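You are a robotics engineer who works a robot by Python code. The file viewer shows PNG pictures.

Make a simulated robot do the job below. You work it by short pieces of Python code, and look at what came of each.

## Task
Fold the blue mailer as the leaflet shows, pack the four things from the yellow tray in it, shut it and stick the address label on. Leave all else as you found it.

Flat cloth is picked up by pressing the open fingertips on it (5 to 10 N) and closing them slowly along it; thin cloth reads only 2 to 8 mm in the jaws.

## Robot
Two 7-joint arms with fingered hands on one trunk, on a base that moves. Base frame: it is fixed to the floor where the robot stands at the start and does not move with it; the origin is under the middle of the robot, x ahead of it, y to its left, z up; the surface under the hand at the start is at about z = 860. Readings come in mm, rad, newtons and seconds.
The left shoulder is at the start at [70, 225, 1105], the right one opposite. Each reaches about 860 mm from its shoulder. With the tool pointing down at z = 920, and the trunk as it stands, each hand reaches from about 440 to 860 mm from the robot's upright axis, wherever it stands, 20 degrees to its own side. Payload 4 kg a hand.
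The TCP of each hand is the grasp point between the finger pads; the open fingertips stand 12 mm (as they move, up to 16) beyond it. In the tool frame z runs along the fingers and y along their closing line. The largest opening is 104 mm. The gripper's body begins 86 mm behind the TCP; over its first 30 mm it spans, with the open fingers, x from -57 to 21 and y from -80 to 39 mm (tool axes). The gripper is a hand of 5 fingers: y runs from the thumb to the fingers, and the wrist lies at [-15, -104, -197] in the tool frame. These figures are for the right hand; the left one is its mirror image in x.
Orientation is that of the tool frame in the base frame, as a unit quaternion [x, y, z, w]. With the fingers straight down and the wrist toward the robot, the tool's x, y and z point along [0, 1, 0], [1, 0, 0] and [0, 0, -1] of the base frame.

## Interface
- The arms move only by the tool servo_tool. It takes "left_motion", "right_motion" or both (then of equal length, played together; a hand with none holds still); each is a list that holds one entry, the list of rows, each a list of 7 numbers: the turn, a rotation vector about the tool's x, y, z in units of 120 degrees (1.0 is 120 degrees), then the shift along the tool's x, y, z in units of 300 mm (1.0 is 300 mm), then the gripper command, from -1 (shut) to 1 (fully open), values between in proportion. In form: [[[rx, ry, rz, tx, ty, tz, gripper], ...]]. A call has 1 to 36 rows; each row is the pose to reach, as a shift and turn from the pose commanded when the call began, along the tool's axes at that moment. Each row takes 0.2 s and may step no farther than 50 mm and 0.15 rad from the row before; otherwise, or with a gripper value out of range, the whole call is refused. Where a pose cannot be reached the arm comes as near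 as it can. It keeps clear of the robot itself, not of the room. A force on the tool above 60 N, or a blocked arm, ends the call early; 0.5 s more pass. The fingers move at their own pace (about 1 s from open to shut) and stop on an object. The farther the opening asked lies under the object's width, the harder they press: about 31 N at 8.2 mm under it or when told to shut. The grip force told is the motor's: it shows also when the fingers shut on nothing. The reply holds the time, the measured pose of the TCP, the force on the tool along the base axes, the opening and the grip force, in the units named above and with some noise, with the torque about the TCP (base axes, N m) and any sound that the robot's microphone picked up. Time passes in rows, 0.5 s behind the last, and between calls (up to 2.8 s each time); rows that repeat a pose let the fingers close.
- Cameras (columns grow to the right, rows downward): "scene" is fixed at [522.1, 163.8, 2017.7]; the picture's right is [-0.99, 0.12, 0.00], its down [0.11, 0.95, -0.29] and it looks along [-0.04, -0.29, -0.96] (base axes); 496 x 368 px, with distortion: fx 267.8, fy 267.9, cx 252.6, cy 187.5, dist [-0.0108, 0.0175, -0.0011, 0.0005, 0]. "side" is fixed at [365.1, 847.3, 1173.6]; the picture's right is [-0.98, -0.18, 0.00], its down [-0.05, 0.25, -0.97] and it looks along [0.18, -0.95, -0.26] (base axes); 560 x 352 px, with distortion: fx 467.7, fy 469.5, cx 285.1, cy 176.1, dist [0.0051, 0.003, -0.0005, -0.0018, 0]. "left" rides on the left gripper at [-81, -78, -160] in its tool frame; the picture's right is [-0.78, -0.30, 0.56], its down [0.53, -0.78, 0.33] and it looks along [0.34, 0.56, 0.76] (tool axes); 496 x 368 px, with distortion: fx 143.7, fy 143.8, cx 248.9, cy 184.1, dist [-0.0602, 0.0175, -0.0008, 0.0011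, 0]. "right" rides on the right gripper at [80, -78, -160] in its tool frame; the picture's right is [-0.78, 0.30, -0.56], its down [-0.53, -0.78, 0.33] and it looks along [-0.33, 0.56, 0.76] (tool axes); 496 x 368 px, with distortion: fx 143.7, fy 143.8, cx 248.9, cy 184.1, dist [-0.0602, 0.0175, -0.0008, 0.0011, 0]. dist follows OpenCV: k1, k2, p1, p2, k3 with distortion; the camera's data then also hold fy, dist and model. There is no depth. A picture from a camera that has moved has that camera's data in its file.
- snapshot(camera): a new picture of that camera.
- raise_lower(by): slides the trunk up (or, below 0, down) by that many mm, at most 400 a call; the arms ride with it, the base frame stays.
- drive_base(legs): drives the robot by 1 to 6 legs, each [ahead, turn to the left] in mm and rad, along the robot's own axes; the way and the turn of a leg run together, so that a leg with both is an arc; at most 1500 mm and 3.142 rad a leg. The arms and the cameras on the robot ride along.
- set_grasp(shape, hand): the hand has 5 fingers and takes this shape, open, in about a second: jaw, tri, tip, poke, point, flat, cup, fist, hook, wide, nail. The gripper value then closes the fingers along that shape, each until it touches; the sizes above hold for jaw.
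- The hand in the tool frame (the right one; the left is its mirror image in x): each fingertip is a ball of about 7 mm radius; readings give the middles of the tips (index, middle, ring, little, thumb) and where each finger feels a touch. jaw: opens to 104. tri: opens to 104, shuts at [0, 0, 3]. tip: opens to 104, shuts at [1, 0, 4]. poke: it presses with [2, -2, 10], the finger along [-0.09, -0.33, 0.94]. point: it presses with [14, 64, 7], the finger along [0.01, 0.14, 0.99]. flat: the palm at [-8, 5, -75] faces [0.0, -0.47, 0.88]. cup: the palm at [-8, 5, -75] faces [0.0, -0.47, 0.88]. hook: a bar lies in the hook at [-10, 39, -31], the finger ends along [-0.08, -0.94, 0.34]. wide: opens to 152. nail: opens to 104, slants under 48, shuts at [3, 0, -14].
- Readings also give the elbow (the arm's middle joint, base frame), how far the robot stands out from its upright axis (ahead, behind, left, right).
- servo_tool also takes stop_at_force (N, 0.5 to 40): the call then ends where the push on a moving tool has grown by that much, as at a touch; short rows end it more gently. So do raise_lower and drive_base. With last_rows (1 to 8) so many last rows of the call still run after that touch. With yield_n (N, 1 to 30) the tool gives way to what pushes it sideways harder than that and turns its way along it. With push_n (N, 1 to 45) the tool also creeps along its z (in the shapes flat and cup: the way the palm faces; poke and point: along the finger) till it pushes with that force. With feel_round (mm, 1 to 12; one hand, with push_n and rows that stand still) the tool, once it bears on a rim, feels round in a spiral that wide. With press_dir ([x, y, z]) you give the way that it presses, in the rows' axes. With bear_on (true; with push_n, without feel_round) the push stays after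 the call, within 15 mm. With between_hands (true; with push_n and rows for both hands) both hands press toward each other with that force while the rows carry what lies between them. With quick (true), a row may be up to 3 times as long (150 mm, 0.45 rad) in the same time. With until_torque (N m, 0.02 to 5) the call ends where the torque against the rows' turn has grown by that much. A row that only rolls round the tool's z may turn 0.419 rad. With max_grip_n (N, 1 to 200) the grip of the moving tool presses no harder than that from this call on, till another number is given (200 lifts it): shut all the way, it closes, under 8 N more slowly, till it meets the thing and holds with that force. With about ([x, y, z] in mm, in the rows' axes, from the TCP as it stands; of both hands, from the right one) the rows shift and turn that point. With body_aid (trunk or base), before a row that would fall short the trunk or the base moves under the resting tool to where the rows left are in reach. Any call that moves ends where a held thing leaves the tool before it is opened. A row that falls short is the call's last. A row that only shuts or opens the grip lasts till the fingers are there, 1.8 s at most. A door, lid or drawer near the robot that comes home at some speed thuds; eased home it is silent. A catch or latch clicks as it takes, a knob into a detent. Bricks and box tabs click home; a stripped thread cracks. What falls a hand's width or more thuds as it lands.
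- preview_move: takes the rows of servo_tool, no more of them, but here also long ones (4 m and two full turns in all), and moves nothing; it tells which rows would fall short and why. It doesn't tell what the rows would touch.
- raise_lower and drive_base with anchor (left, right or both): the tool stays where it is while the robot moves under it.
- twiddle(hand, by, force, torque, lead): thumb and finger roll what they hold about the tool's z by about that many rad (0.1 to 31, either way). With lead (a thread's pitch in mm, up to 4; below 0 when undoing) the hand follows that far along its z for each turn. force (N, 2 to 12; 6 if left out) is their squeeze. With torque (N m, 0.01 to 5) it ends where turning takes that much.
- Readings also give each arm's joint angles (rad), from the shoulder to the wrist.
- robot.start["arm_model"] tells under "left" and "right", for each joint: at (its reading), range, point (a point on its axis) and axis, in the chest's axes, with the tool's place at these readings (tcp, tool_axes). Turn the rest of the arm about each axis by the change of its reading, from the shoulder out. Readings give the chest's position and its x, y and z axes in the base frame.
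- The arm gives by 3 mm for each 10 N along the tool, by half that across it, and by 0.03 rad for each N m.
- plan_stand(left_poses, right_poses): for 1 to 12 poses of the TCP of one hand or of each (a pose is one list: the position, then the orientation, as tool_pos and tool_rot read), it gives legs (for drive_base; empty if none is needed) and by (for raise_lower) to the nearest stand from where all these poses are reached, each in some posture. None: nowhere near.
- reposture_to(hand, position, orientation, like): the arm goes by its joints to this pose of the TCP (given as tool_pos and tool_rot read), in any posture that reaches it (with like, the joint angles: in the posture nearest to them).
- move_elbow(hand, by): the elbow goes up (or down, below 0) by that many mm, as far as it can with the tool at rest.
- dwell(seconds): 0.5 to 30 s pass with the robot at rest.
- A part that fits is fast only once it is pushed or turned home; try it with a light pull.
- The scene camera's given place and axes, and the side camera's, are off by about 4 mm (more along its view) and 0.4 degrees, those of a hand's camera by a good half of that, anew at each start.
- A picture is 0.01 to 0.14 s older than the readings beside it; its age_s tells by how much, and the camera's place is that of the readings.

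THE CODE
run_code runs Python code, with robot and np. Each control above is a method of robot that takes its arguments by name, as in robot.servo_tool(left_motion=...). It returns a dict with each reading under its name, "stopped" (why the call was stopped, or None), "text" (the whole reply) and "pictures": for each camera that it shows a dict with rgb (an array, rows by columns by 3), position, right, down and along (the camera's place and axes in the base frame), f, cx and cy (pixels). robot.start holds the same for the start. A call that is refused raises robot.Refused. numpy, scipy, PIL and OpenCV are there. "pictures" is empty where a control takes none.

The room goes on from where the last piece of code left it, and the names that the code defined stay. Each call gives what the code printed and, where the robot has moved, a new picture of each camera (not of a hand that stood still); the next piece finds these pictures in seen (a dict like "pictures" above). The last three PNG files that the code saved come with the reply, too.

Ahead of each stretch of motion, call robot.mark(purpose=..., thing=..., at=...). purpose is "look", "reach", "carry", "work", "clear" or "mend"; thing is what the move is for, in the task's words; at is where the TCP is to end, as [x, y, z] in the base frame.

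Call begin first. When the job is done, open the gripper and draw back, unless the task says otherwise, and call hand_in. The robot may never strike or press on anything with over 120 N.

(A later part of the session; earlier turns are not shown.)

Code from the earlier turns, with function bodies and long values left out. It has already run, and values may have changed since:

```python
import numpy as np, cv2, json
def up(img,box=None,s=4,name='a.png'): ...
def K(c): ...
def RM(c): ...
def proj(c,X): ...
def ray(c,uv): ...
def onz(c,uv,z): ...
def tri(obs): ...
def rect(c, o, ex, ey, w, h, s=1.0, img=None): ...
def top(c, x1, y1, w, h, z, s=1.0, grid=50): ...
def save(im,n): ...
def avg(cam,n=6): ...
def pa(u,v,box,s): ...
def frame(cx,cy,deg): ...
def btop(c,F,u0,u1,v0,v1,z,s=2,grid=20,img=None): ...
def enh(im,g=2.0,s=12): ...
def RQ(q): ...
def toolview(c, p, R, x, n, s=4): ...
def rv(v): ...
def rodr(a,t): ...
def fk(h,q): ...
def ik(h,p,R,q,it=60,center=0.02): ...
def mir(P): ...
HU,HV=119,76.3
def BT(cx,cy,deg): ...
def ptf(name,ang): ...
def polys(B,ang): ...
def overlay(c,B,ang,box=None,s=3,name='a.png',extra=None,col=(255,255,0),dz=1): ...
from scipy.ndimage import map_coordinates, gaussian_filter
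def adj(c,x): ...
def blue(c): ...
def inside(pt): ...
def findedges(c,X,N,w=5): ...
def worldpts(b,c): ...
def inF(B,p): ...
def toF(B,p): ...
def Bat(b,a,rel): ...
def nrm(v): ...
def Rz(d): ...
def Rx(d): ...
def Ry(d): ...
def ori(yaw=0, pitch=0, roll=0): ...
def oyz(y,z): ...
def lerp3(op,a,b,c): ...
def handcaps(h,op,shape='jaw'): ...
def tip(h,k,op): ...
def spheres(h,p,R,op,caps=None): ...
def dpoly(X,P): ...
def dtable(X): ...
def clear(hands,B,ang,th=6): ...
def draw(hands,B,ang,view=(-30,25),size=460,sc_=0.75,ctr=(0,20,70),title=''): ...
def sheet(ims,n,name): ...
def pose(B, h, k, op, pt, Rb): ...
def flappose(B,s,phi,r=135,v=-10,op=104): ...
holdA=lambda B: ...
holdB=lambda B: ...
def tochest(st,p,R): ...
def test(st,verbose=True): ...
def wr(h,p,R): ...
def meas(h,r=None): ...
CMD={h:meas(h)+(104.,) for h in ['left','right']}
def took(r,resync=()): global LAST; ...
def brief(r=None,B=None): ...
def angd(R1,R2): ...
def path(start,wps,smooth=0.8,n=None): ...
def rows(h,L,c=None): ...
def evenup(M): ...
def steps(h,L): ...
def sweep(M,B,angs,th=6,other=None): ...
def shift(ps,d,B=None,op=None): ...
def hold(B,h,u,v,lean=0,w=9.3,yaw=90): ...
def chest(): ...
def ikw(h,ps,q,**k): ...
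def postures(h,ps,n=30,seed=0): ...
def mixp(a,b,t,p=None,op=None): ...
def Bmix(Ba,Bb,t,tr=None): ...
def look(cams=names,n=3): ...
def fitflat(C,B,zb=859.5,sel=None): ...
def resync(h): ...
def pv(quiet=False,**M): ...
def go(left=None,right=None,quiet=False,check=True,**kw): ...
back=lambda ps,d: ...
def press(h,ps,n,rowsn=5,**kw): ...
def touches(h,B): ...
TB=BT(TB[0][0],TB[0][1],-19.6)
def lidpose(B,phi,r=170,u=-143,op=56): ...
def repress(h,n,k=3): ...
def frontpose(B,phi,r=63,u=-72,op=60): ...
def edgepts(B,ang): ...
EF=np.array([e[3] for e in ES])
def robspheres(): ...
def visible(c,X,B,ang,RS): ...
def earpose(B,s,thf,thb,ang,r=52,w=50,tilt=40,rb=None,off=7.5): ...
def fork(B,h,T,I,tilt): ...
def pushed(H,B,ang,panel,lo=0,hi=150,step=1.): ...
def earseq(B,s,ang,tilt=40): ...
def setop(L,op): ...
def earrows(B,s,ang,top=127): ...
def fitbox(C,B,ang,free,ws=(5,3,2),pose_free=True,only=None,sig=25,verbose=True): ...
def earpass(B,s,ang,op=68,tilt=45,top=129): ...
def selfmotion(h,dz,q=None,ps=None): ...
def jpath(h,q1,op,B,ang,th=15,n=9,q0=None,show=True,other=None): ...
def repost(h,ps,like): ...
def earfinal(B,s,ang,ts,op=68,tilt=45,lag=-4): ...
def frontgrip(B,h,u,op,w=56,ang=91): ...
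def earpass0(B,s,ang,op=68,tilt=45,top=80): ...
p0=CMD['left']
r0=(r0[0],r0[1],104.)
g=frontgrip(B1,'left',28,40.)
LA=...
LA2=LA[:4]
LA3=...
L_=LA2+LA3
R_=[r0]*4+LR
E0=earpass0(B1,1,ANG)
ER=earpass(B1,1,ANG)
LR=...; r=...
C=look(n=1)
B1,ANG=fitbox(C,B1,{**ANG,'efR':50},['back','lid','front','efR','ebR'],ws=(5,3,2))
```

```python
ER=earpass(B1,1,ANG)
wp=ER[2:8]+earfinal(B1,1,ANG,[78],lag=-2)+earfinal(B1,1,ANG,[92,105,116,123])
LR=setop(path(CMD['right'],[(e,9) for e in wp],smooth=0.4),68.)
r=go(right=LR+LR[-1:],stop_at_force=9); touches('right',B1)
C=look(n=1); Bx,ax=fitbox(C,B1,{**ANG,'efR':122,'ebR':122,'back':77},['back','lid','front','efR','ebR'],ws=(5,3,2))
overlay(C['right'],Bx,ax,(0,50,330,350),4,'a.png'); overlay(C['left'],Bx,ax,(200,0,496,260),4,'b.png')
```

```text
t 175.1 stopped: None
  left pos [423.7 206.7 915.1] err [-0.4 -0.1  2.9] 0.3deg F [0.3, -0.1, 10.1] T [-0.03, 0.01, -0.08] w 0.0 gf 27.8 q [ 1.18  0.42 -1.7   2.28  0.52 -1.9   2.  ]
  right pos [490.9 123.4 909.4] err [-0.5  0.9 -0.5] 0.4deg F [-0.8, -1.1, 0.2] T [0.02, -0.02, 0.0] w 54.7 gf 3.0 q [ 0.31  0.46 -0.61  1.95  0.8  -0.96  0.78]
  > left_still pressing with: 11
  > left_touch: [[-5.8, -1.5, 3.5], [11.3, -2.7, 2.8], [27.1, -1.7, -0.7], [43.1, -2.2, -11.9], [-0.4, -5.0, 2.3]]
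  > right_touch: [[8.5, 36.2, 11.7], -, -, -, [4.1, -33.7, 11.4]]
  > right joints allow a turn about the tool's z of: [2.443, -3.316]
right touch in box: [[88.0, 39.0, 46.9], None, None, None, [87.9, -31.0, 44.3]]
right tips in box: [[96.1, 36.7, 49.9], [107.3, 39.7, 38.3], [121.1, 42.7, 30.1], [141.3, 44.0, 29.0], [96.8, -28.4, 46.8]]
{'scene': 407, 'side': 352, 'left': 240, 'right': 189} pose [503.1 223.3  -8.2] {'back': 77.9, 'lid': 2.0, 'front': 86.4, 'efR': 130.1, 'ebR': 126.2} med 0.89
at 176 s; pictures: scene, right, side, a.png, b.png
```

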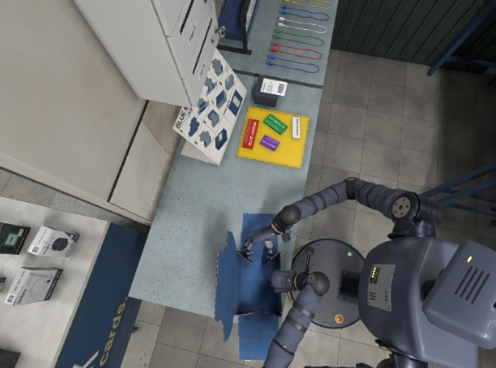

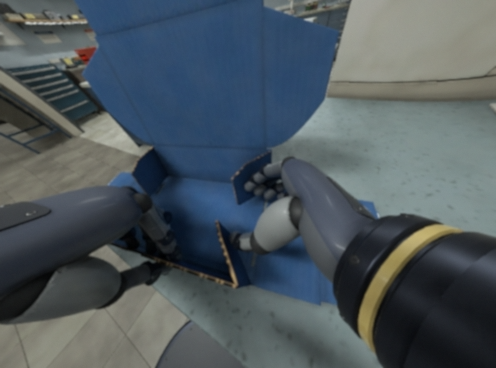

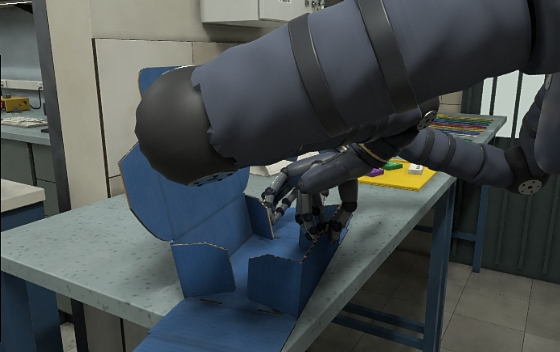

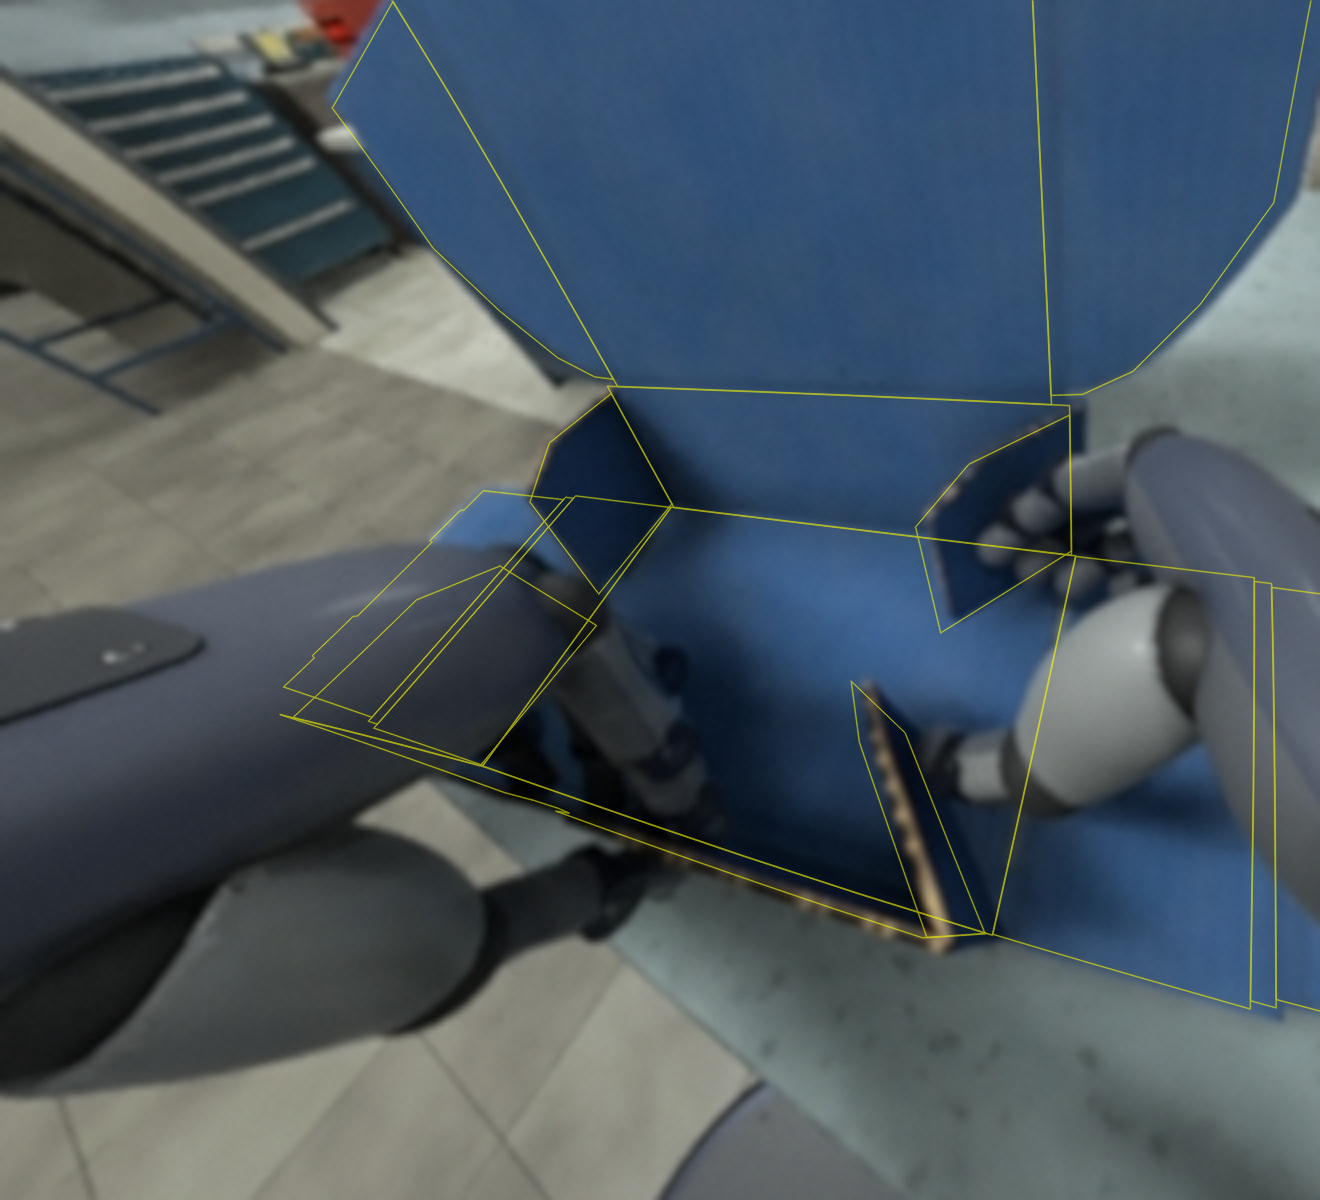

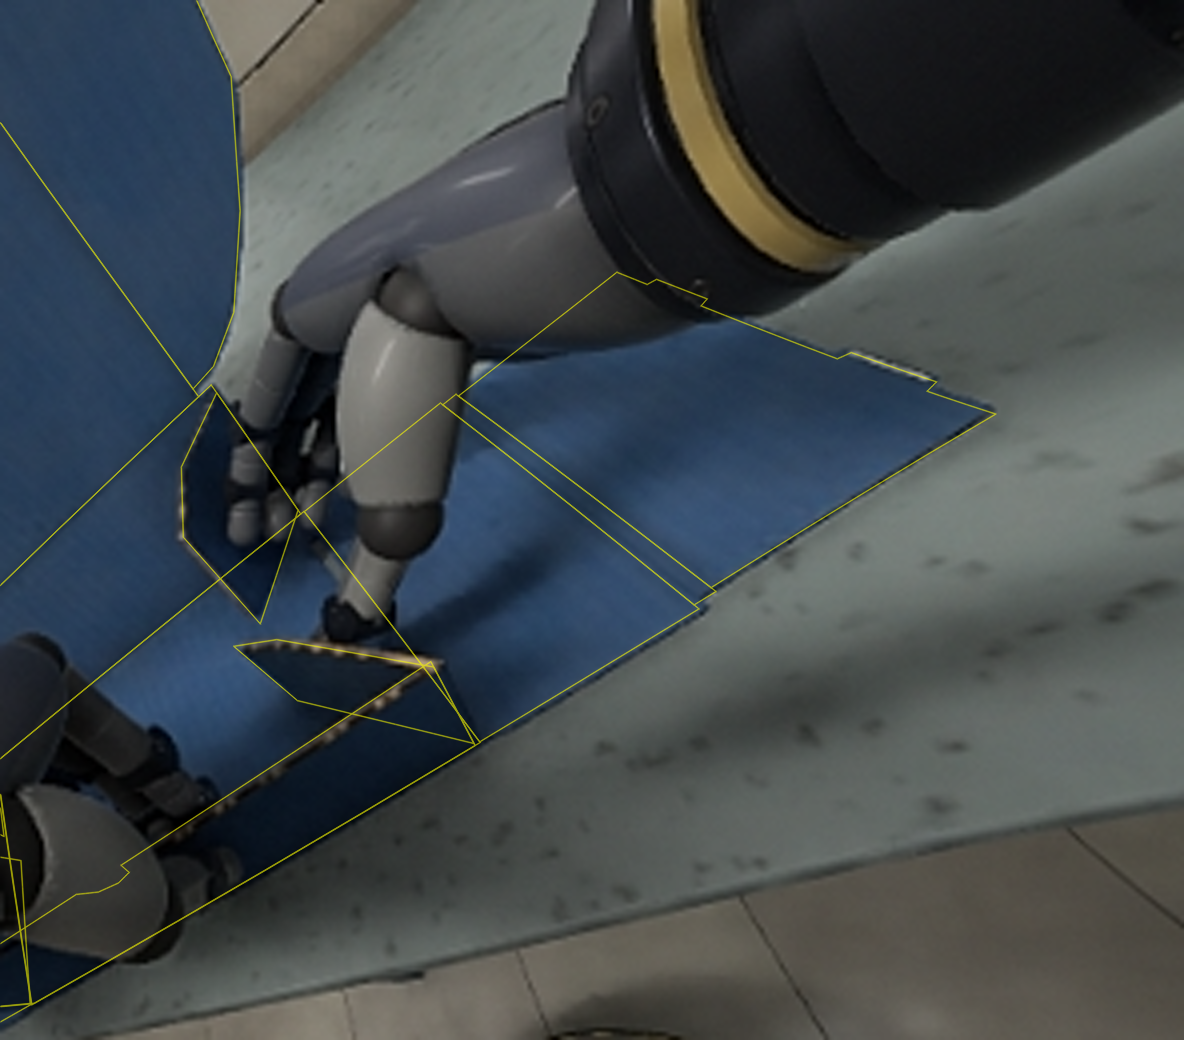

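```python
ANG={'back':80,'lid':1,'front':86,'efL':101,'ebL':101,'efR':100,'ebR':98}
B2=Bat(172,127,-23)
print('base',toF(TB,polys(B2,{})['base'])[:,:2].round().tolist(),'flap',toF(TB,polys(B2,{})['innerR'])[:2,:2].round().tolist())
def flappose(B,s,phi,r=137,v=-50,op=68,yaw=60):
    h='left' if s<0 else 'right'
    Rb=ori(s*np.interp(phi,[0,100],[yaw,80]),np.interp(phi,[-20,0,100],[92,92,55]))
    vv=np.interp(phi,[10,100],[v,v*0.6])
    return pose(B,h,'t',op,np.array([s*HU,0,1])+Ry(-s*phi)@np.array([s*r,vv,-7.5]),Rb)
gl=meas('left'); gc=toF(B1,gl[0]); gR=B1[1].T@CMD['left'][1]; print(gc)
def carried(B,dz=0.4): return (inF(B,gc)+[0,0,dz],B[1]@gR,0.)
r0=CMD['right']; s0=flappose(B2,1,-9)
ts=(1-np.cos(np.linspace(0,np.pi,13)[1:]))/2
BL_=[B1]*6+[Bmix(B1,B2,t) for t in ts]
LL=[CMD['left']]*4+[carried(B1,-1.5),carried(B1)]+[carried(b) for b in BL_[6:]]
mid1=mixp(r0,s0,0.35,inF(B1,[255,-45,105])); mid2=mixp(r0,s0,0.85,inF(B2,[330,-85,75]))
LR=path(r0,[(shift(r0,[55,0,12],B1),18),(mid1,30),(mid2,30),(shift(s0,[32,-18,0],B2),22),(s0,12)],smooth=0.6); print(len(LR),len(LL),steps('right',LR))
N=len(LR); sweep({'left':LL,'right':LR},BL_+[B2]*10,ANG,5) if False else None
M=evenup({'left':LL,'right':LR}); N=len(M['left']); BL2=BL_+[B2]*(N-len(BL_))
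for i in range(N):
    c=[x for x in clear({h:M[h][i] for h in M},BL2[i],ANG,6) if not(x[0]=='l' and 'front' in x)]
    if c: print(i,c)
for p in (-9,0,20,45,70,90,100): print(p,[x for x in clear({'right':flappose(B2,1,p),'left':carried(B2)},B2,{**ANG,'sideR':min(max(p,0),90),'innerR':max(p-90,0)*2.4},8) if not(x[0]=='l' and 'front' in x)])
pv(left=LL,right=M['right']+[flappose(B2,1,p) for p in (0,20,45,70,90,100)])
sheet([draw({'right':x,'left':carried(B2)},B2,{**ANG,'sideR':a},v,ctr=(150,-30,60),sc_=0.65) for x,a in ((s0,0),(flappose(B2,1,90),90)) for v in ((25,25),(0,5),(0,89))],3,'a.png')
```

```text
base [[33.0, 103.0], [252.0, 10.0], [311.0, 151.0], [92.0, 244.0]] flap [[332.0, -19.0], [401.0, -47.0]]
[ 27.625 -76.234  55.1  ]
23 18 (np.float64(28.938647817066897), np.float64(0.12057769786560898))
0 ['r.t2-efR -8', 'r.i2-ebR -7']
1 ['r.t2-efR 3', 'r.i2-ebR 1']
-9 []
0 ['r.t1-innerR -1']
20 ['r.t2-innerR -1']
45 ['r.t2-innerR -1']
70 ['r.t2-innerR -1']
90 ['r.t2-innerR -1']
100 ['r.t2-innerR -3']
29 rows; ['every row is in reach']
at 176 s; pictures: scene, side, a.png
```

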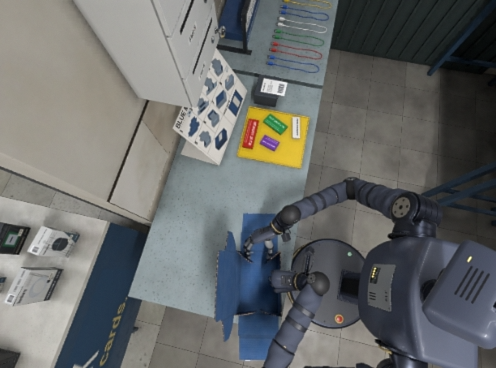

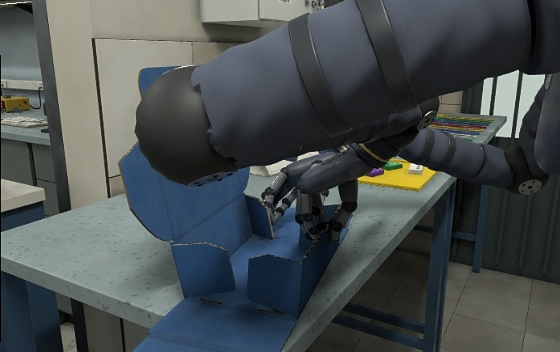

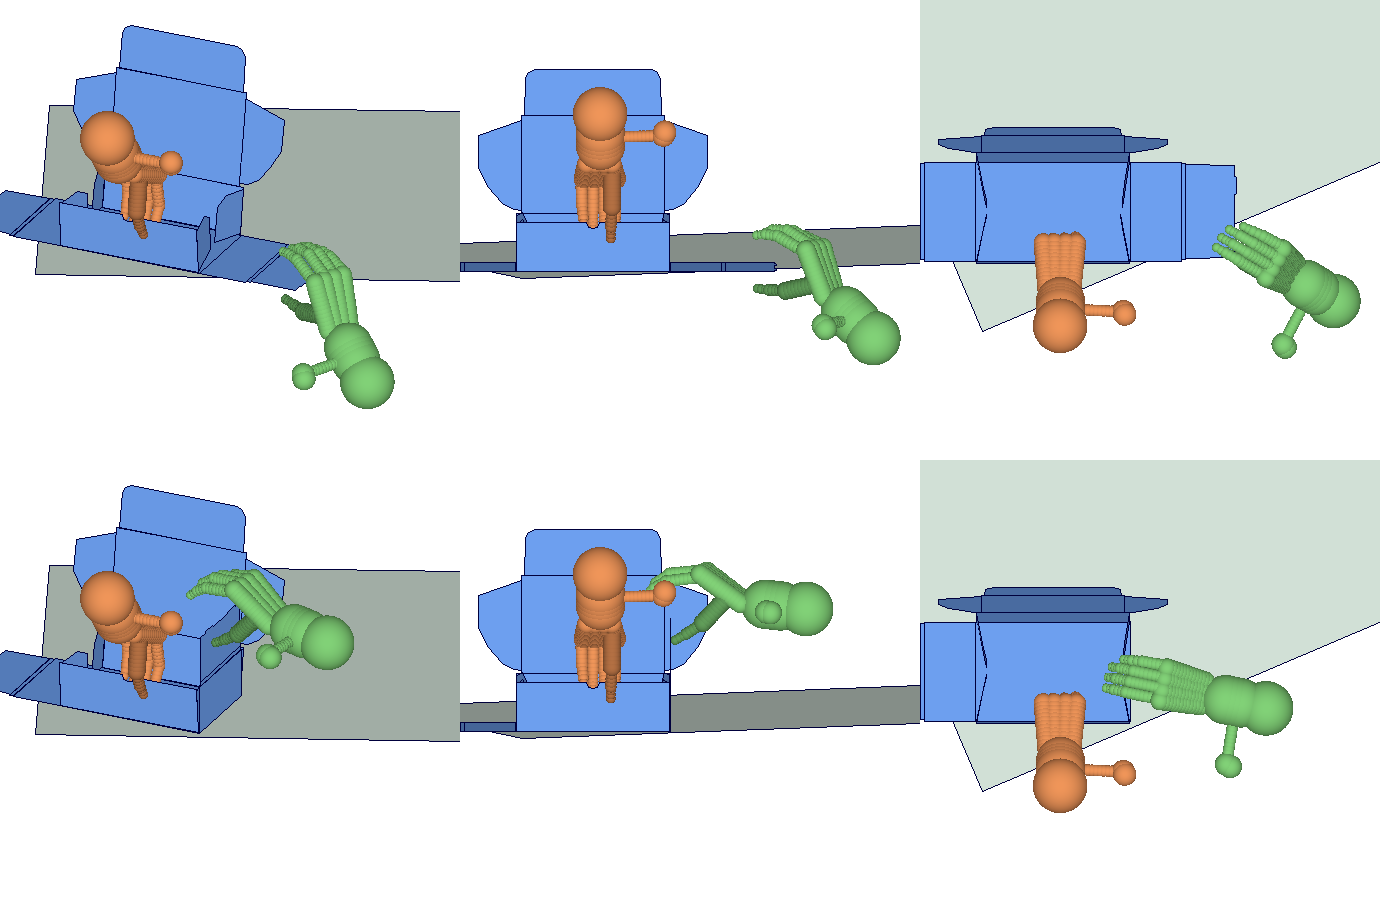

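```python
LR=path(r0,[(shift(r0,[55,0,12],B1),18),(mid1,30),(mid2,30),(shift(s0,[38,-20,0],B2),22)],smooth=0.6)
robot.mark(purpose='carry',thing='blue mailer',at=LL[-1][0].round().tolist())
r=go(left=LL,right=LR)
repress('left',12,5); brief()
C=look(n=1); B2,ANG=fitbox(C,B2,ANG,['back','lid','front','efR','ebR','efL','ebL'],ws=(8,5,3,2))
print('base',toF(TB,polys(B2,{})['base'])[:,:2].round().tolist(),'flap',toF(TB,polys(B2,{})['innerR'])[:2,:2].round().tolist())
overlay(C['side'],B2,ANG,(100,40,420,352),4,'a.png'); overlay(C['left'],B2,ANG,(200,0,496,260),4,'b.png'); overlay(C['scene'],B2,ANG,(190,205,320,368),6,'c.png')
```

```text
t 180.7 stopped: None
  left pos [436.5 248.2 915.3] err [-1.5 -1.4 -0.2] 0.3deg F [-1.2, -1.6, 4.3] T [-0.03, 0.0, 0.13] w 0.0 gf 28.0 q [ 1.31  0.81 -1.83  2.42  0.45 -1.29  1.45]
  right pos [258.7  50.2 873.1] err [-1.9 -0.  -1. ] 0.5deg F [0.5, -0.2, 1.0] T [-0.02, -0.03, -0.01] w 68.0 gf 0.1 q [-0.42  0.67 -0.63  1.57  0.27  1.4   0.02]
  > left_touch: [[-7.6, 0.6, 4.7], [9.5, -3.3, 2.9], [26.5, -5.4, -1.3], -, [-0.6, -4.2, 2.1]]
  > left joints allow a turn about the tool's z of: [0.873, -1.571]
  > right joints allow a turn about the tool's z of: [5.585, -6.109]
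t 181.8 stopped: None
  left pos [436.9 247.7 914.9] err [-0.2 -0.   3.3] 0.5deg F [-1.2, -0.3, 11.1] T [0.0, -0.03, 0.08] w 0.0 gf 28.0 q [ 1.3   0.81 -1.83  2.42  0.45 -1.29  1.45]
  right pos [258.5  50.3 873. ] err [-2.1  0.1 -1.1] 0.3deg F [-0.3, 0.5, 0.0] T [0.0, -0.01, -0.01] w 68.0 gf 0.1 q [-0.42  0.67 -0.63  1.56  0.27  1.4   0.02]
  > left_mean force: [-0.2, -0.74, 10.28]
  > left_still pressing with: 12
  > left_touch: [[-6.3, -0.3, 4.7], [10.1, -3.8, 2.9], [26.0, -6.4, -1.1], -, [0.3, -5.0, 2.5]]
  > right_mean force: [-0.26, -0.06, -0.14]
  > left joints allow a turn about the tool's z of: [0.873, -1.571]
{'scene': 298, 'side': 189, 'left': 156, 'right': 226} pose [512.7 222.  -40.4] {'back': 81.8, 'lid': -6.2, 'front': 82.8, 'efR': 92.0, 'ebR': 93.9, 'efL': 91.4, 'ebL': 95.5} med 1.34
base [[30.0, 96.0], [253.0, 12.0], [307.0, 155.0], [84.0, 239.0]] flap [[334.0, -14.0], [404.0, -40.0]]
at 182 s; pictures: scene, right, left, side, a.png, b.png, c.png
```

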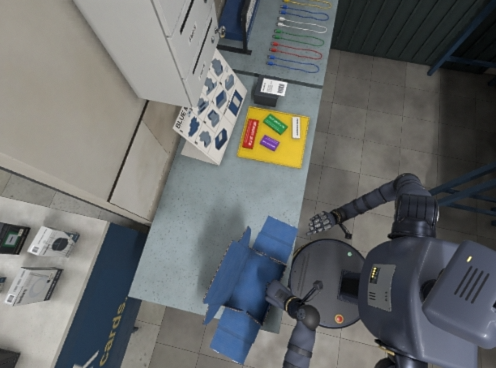

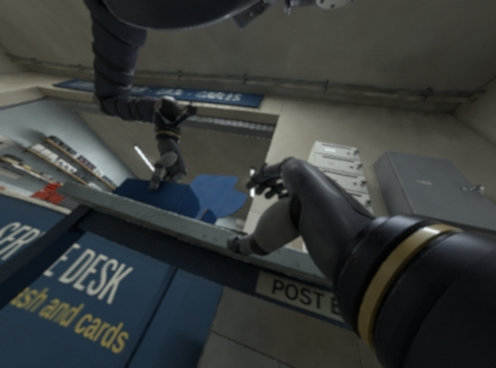

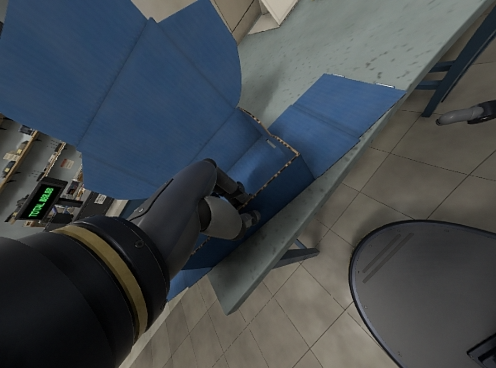

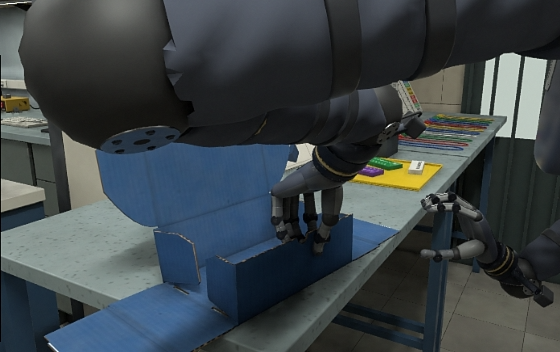

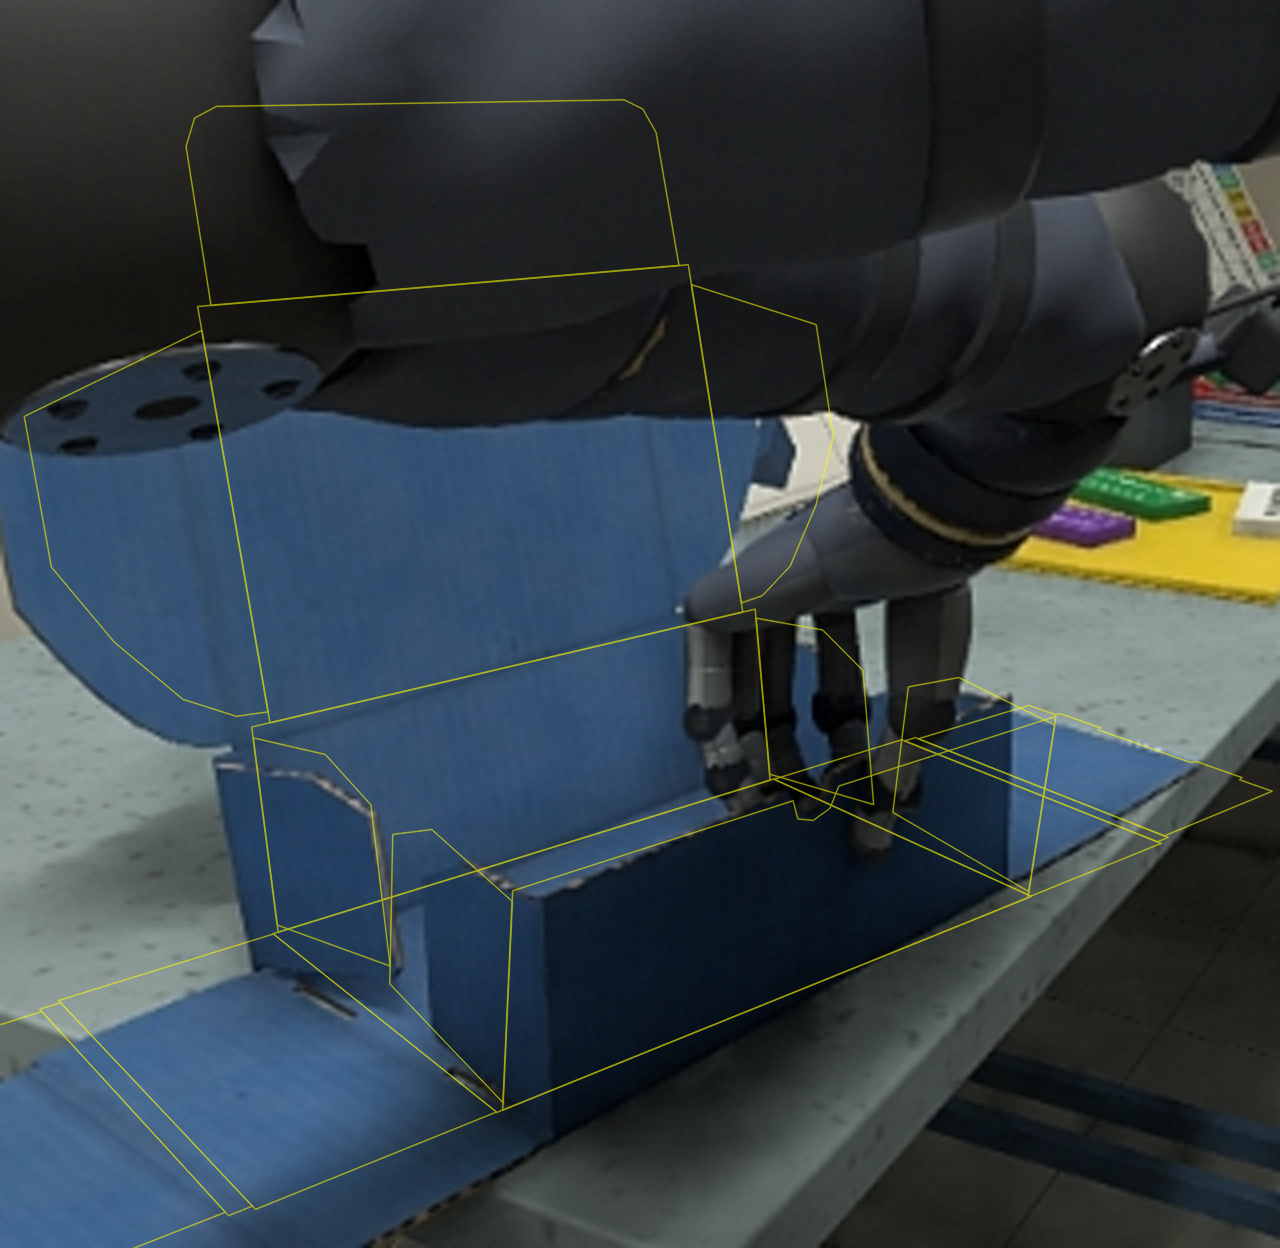

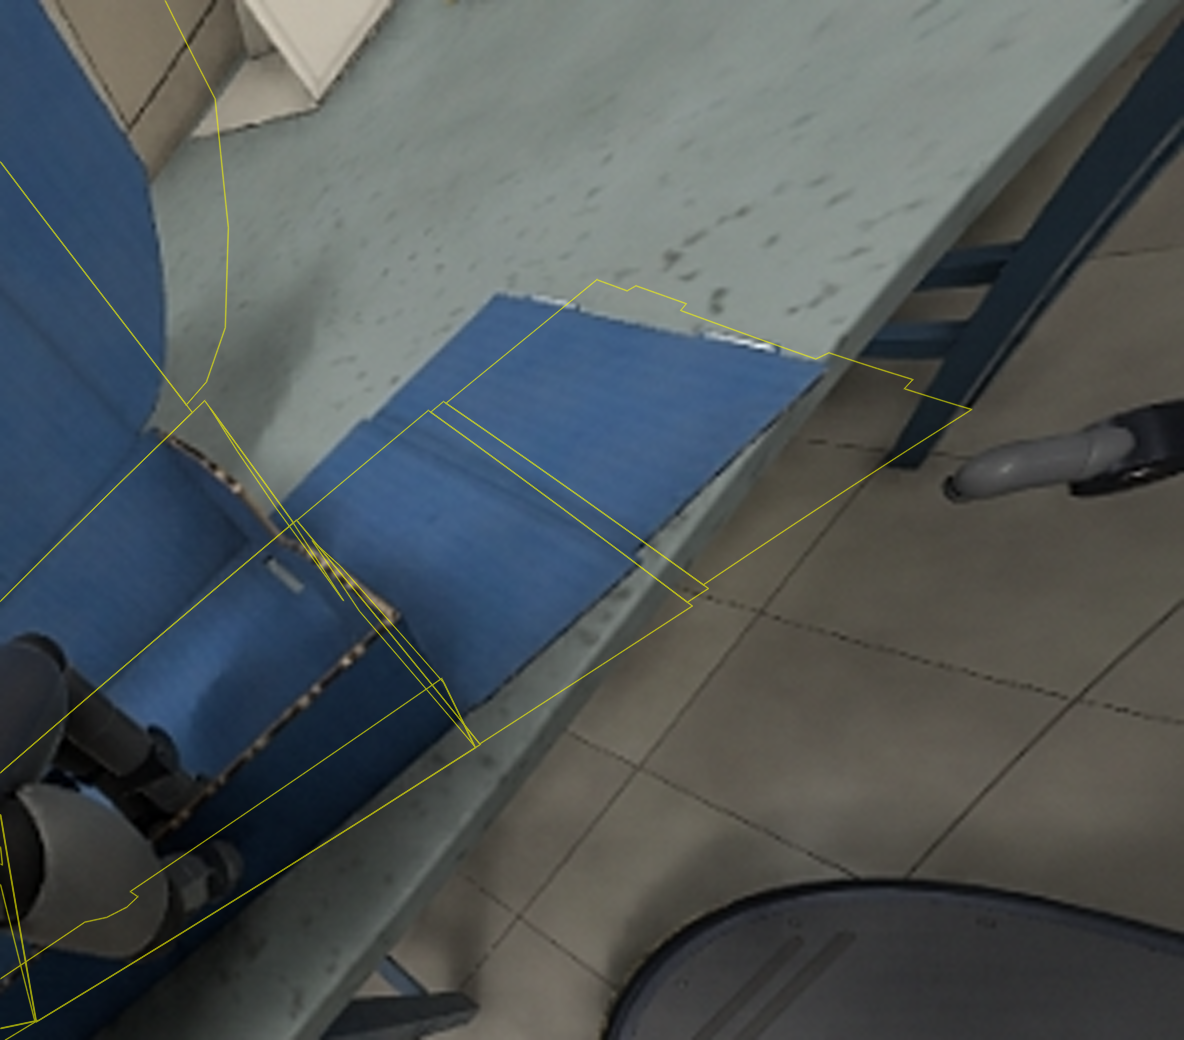

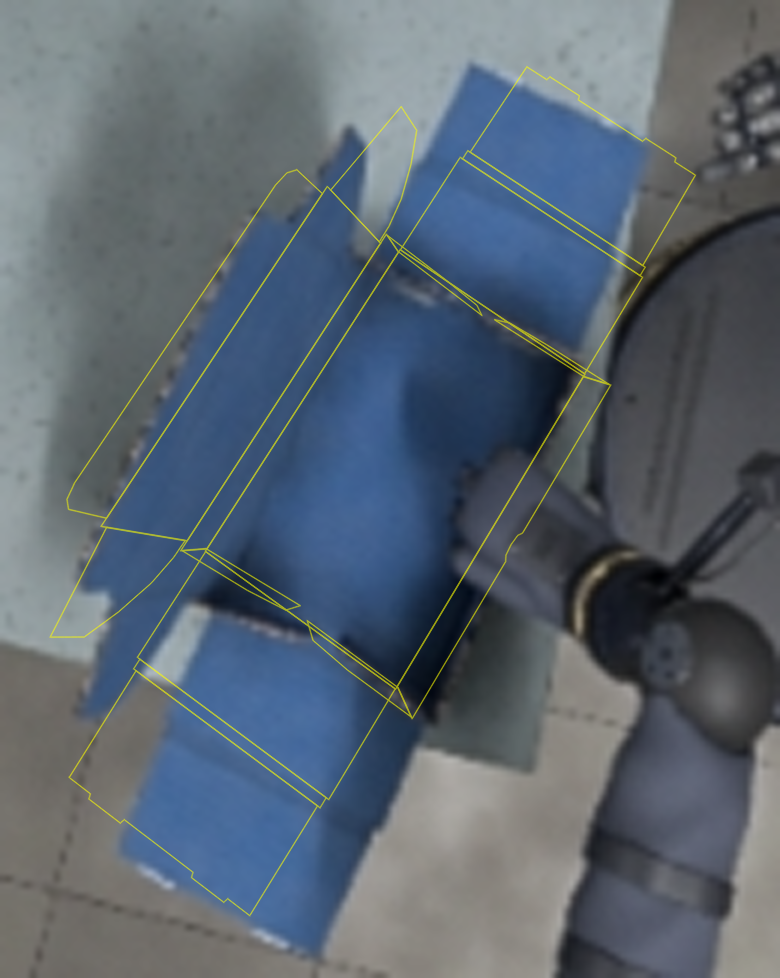

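```python
ANG={'back':80,'lid':1,'front':86,'efL':101,'ebL':101,'efR':100,'ebR':98}
gl=meas('left'); Bt=BT(0,0,-32); c0=gl[0]-Bt[1]@np.array([27.6,-79,0]); 
B2,ANG=fitbox(C,BT(c0[0],c0[1],-32),ANG,['back','lid','front','efR','ebR','efL','ebL'],ws=(6,4,3,2))
print('base',toF(TB,polys(B2,{})['base'])[:,:2].round().tolist(),'flap',toF(TB,polys(B2,{})['innerR'])[:2,:2].round().tolist())
overlay(C['left'],B2,ANG,(200,0,496,260),4,'b.png'); touches('left',B2); print(toF(B2,gl[0]))
```

```text
{'scene': 443, 'side': 353, 'left': 350, 'right': 258} pose [513.3 232.7 -31.5] {'back': 78.2, 'lid': 0.7, 'front': 91.6, 'efR': 89.0, 'ebR': 92.5, 'efL': 98.8, 'ebL': 96.1} med 0.92
base [[26.0, 72.0], [259.0, 23.0], [290.0, 173.0], [58.0, 222.0]] flap [[343.0, 10.0], [417.0, -4.0]]
left touch in box: [[33.2, -74.6, 50.2], [16.4, -74.6, 52.0], [0.3, -73.9, 56.0], None, [25.7, -77.8, 52.4]]
left tips in box: [[34.1, -69.7, 51.5], [17.5, -67.8, 51.4], [0.3, -68.6, 55.5], [-13.5, -63.8, 67.8], [26.2, -81.8, 52.9]]
[ 27.061 -73.018  54.9  ]
at 182 s; pictures: b.png
```

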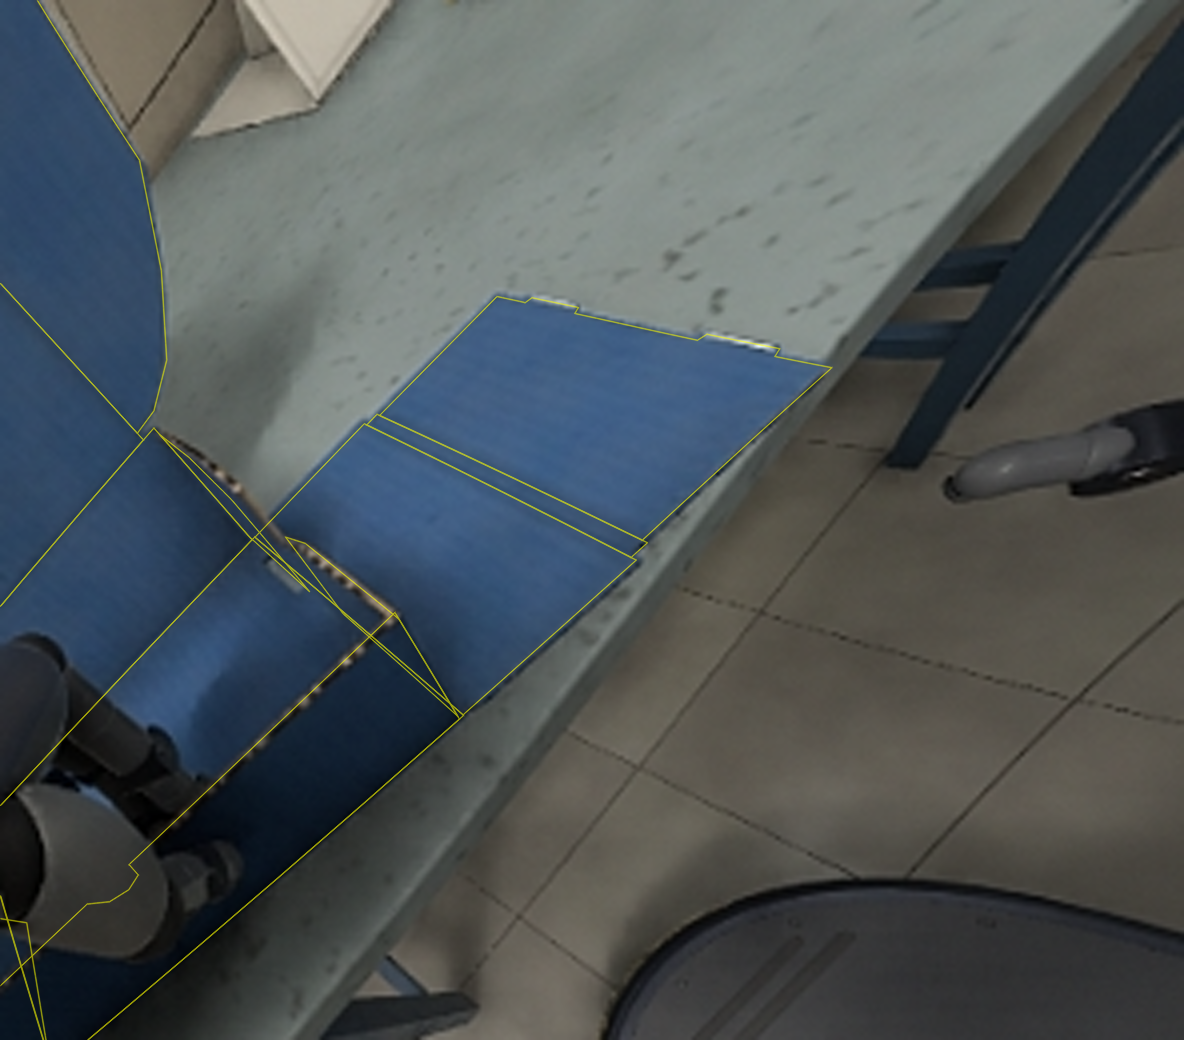

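```python
p0=CMD['left']; pm=meas('left')[0]
upz=(np.array([p0[0][0],p0[0][1],pm[2]+2.2]),p0[1],0.)
e=(upz[0]-TB[1][:,1]*5,Rz(-6)@p0[1],0.)
LL=[mixp(p0,upz,0.6),upz]+[mixp(upz,e,t) for t in (0.2,0.5,0.8,1,1,1)]
robot.mark(purpose='carry',thing='blue mailer',at=e[0].round().tolist())
r=go(left=LL)
C=look(['left','scene','side'],n=1)
gl=meas('left'); best=None
def fitgrip(C,ang,angles,h='left',gc=(27,-75,0),free=('back','front')):
    res=[]
    for a in angles:
        c0=meas(h)[0]-BT(0,0,a)[1]@np.array(gc,float); Bx=BT(c0[0],c0[1],a); res.append((edgescore(C,Bx,ang),a,Bx))
    return max(res,key=lambda t:t[0])[2]
def edgescore(C,B,ang):
    X,D=edgepts(B,ang); s=0
    for k in ('scene',):
        c=C[k]; g=gaussian_filter(np.abs(np.gradient(blue(c))).sum(0),1.2); uv=proj(c,X[EF]); s+=map_coordinates(g,[uv[:,1],uv[:,0]],order=1).mean()
    return s
B2=fitgrip(C,ANG,np.arange(-52,-28,1.)); B2,ANG=fitbox(C,B2,ANG,['back','lid','front','efR','ebR','efL','ebL'],ws=(5,3,2))
print('base',toF(TB,polys(B2,{})['base'])[:,:2].round().tolist(),'flap',toF(TB,polys(B2,{})['innerR'])[:2,:2].round().tolist())
overlay(C['left'],B2,ANG,(200,0,496,260),4,'b.png')
```

```text
t 183.5 stopped: None
  left pos [431.6 250.1 915.5] err [-0.8  0.7 -1.6] 0.6deg F [0.3, 0.3, 3.5] T [-0.06, -0.01, 0.19] w 0.0 gf 28.5 q [ 1.32  0.85 -1.84  2.43  0.46 -1.21  1.35]
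  right pos [259.   50.4 873.1] err [-1.6  0.2 -1. ] 0.5deg F [-1.2, -0.4, -0.6] T [0.0, -0.03, 0.02] w 68.0 gf 0.0 q [-0.42  0.67 -0.63  1.57  0.27  1.4   0.02]
  > left_mean force: [0.92, 0.35, 3.17]
  > left_touch: [[-6.1, 1.0, 4.1], [9.4, -2.9, 2.9], [26.4, -6.9, -0.7], -, [0.5, -4.2, 2.2]]
  > right_mean force: [0.32, 0.34, 0.27]
  > left joints allow a turn about the tool's z of: [0.873, -1.571]
{'left': 312, 'scene': 433, 'side': 357} pose [507.6 231.  -35.2] {'back': 78.7, 'lid': -0.2, 'front': 91.7, 'efR': 91.4, 'ebR': 90.6, 'efL': 98.8, 'ebL': 96.3} med 0.88
base [[27.0, 76.0], [256.0, 12.0], [297.0, 159.0], [68.0, 223.0]] flap [[339.0, -6.0], [412.0, -25.0]]
at 184 s; pictures: scene, left, side, b.png
```

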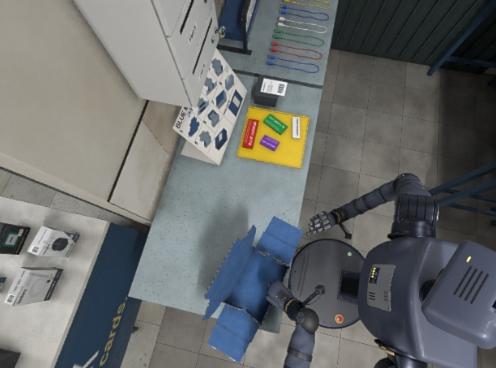

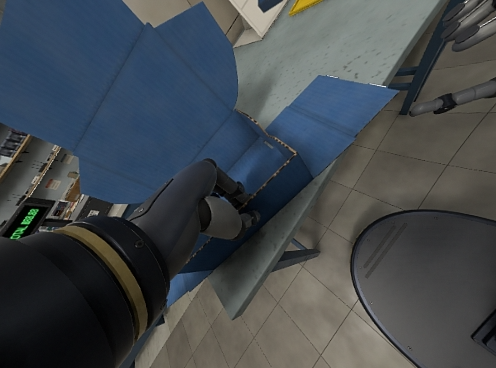

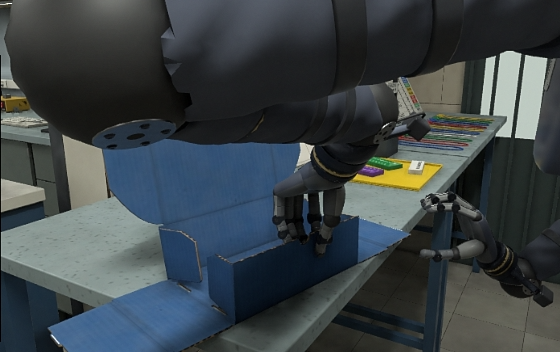

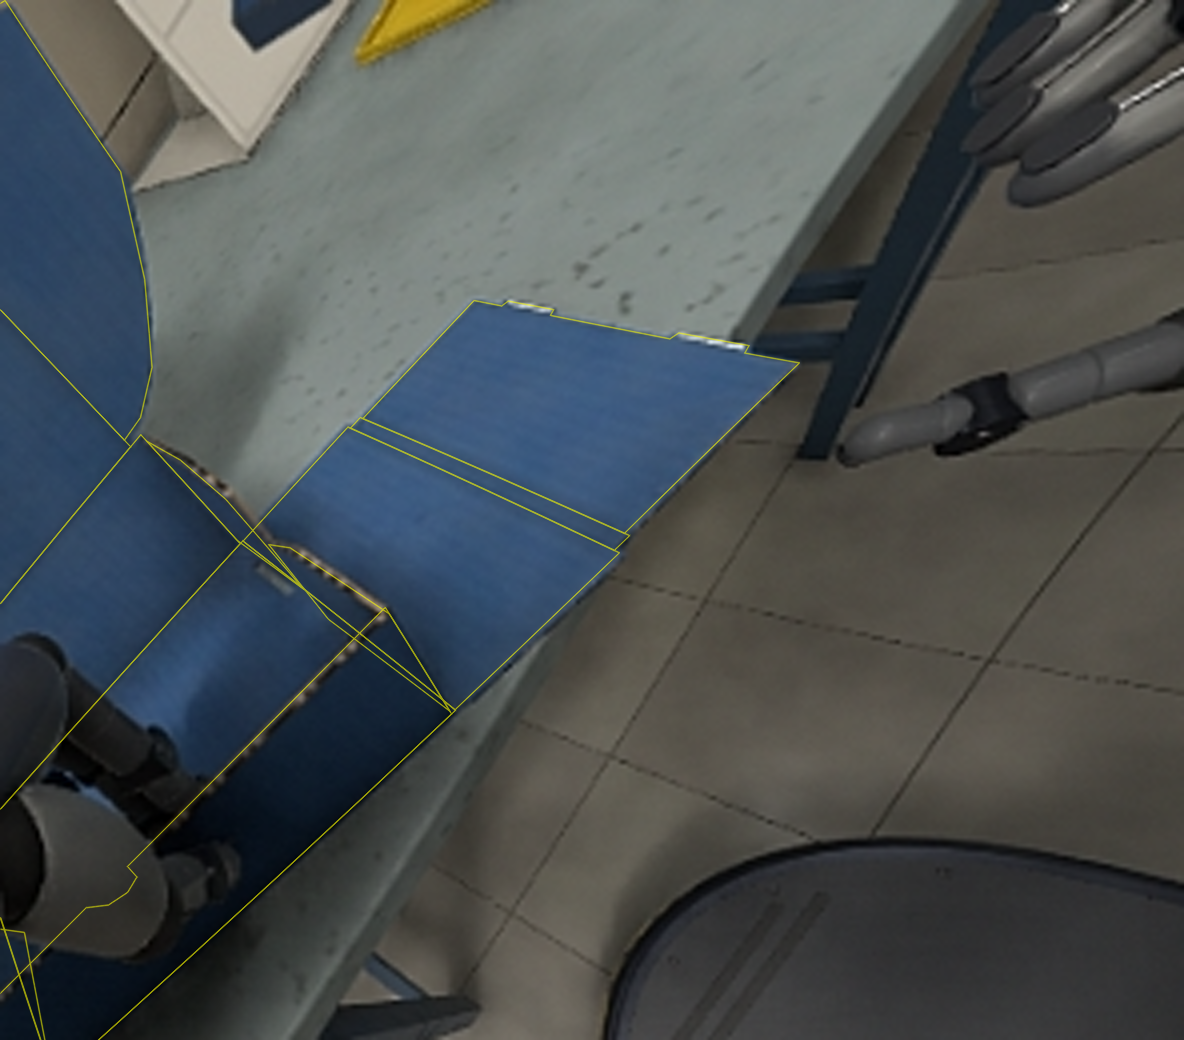

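```python
def flappose(B,s,phi,r0=146,v0=-61,op=68,yaw=70):
    h='left' if s<0 else 'right'
    Rb=ori(s*np.interp(phi,[0,100],[yaw,80]),np.interp(phi,[-20,0,100],[92,92,55]))
    vv=np.interp(phi,[1,25,100],[v0,v0*0.7,v0*0.45]); r=np.interp(phi,[1,20,100],[r0,133,130])
    return pose(B,h,'t',op,np.array([s*HU,0,1])+Ry(-s*phi)@np.array([s*r,vv,-7.5]),Rb)
s0=flappose(B2,1,-4)
LR=path(CMD['right'],[(back(s0,22),14),(s0,8)],smooth=0.5)
sweep({'right':LR+[flappose(B2,1,p) for p in (-1,0)]},B2,ANG,8)
pv(right=LR+[flappose(B2,1,p) for p in (0,20,45,70,90,100)])
robot.mark(purpose='reach',thing='blue mailer',at=s0[0].round().tolist())
repress('left',12,4)
r=go(right=LR); touches('right',B2)
C=look(['left'],n=1); overlay(C['left'],B2,ANG,(300,30,460,160),7,'b.png')
```

```text
5 ['r.t2-TABLE 6']
6 ['r.t2-TABLE 4']
7 ['r.t2-innerR 2', 'r.t2-TABLE 5']
8 ['r.t2-innerR -1', 'r.t2-TABLE 5']
13 rows; ['every row is in reach']
t 186.2 stopped: None
  left pos [433.8 249.7 914.7] err [2.  0.2 3.2] 0.7deg F [-0.3, 0.3, 11.1] T [-0.02, 0.0, 0.16] w 0.0 gf 28.2 q [ 1.31  0.85 -1.84  2.43  0.46 -1.2   1.35]
  right pos [300.7  47.  884.2] err [-1.8 -1.  -1. ] 0.4deg F [-0.7, 0.6, 0.0] T [-0.01, 0.03, -0.01] w 68.0 gf 0.1 q [-0.17  0.73 -0.72  1.49  0.18  1.4   0.32]
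  > left_still pressing with: 12
  > left_touch: [[-6.8, 1.5, 4.5], [9.8, -3.7, 2.9], [26.2, -7.2, 0.3], -, [0.7, -4.3, 2.4]]
  > right joints allow a turn about the tool's z of: [2.967, -2.793]
right tips in box: [[264.8, -68.1, 65.2], [270.9, -52.0, 65.5], [279.3, -38.3, 65.8], [297.0, -28.6, 67.6], [266.3, -61.6, -17.4]]
at 186 s; pictures: scene, right, side, b.png
```

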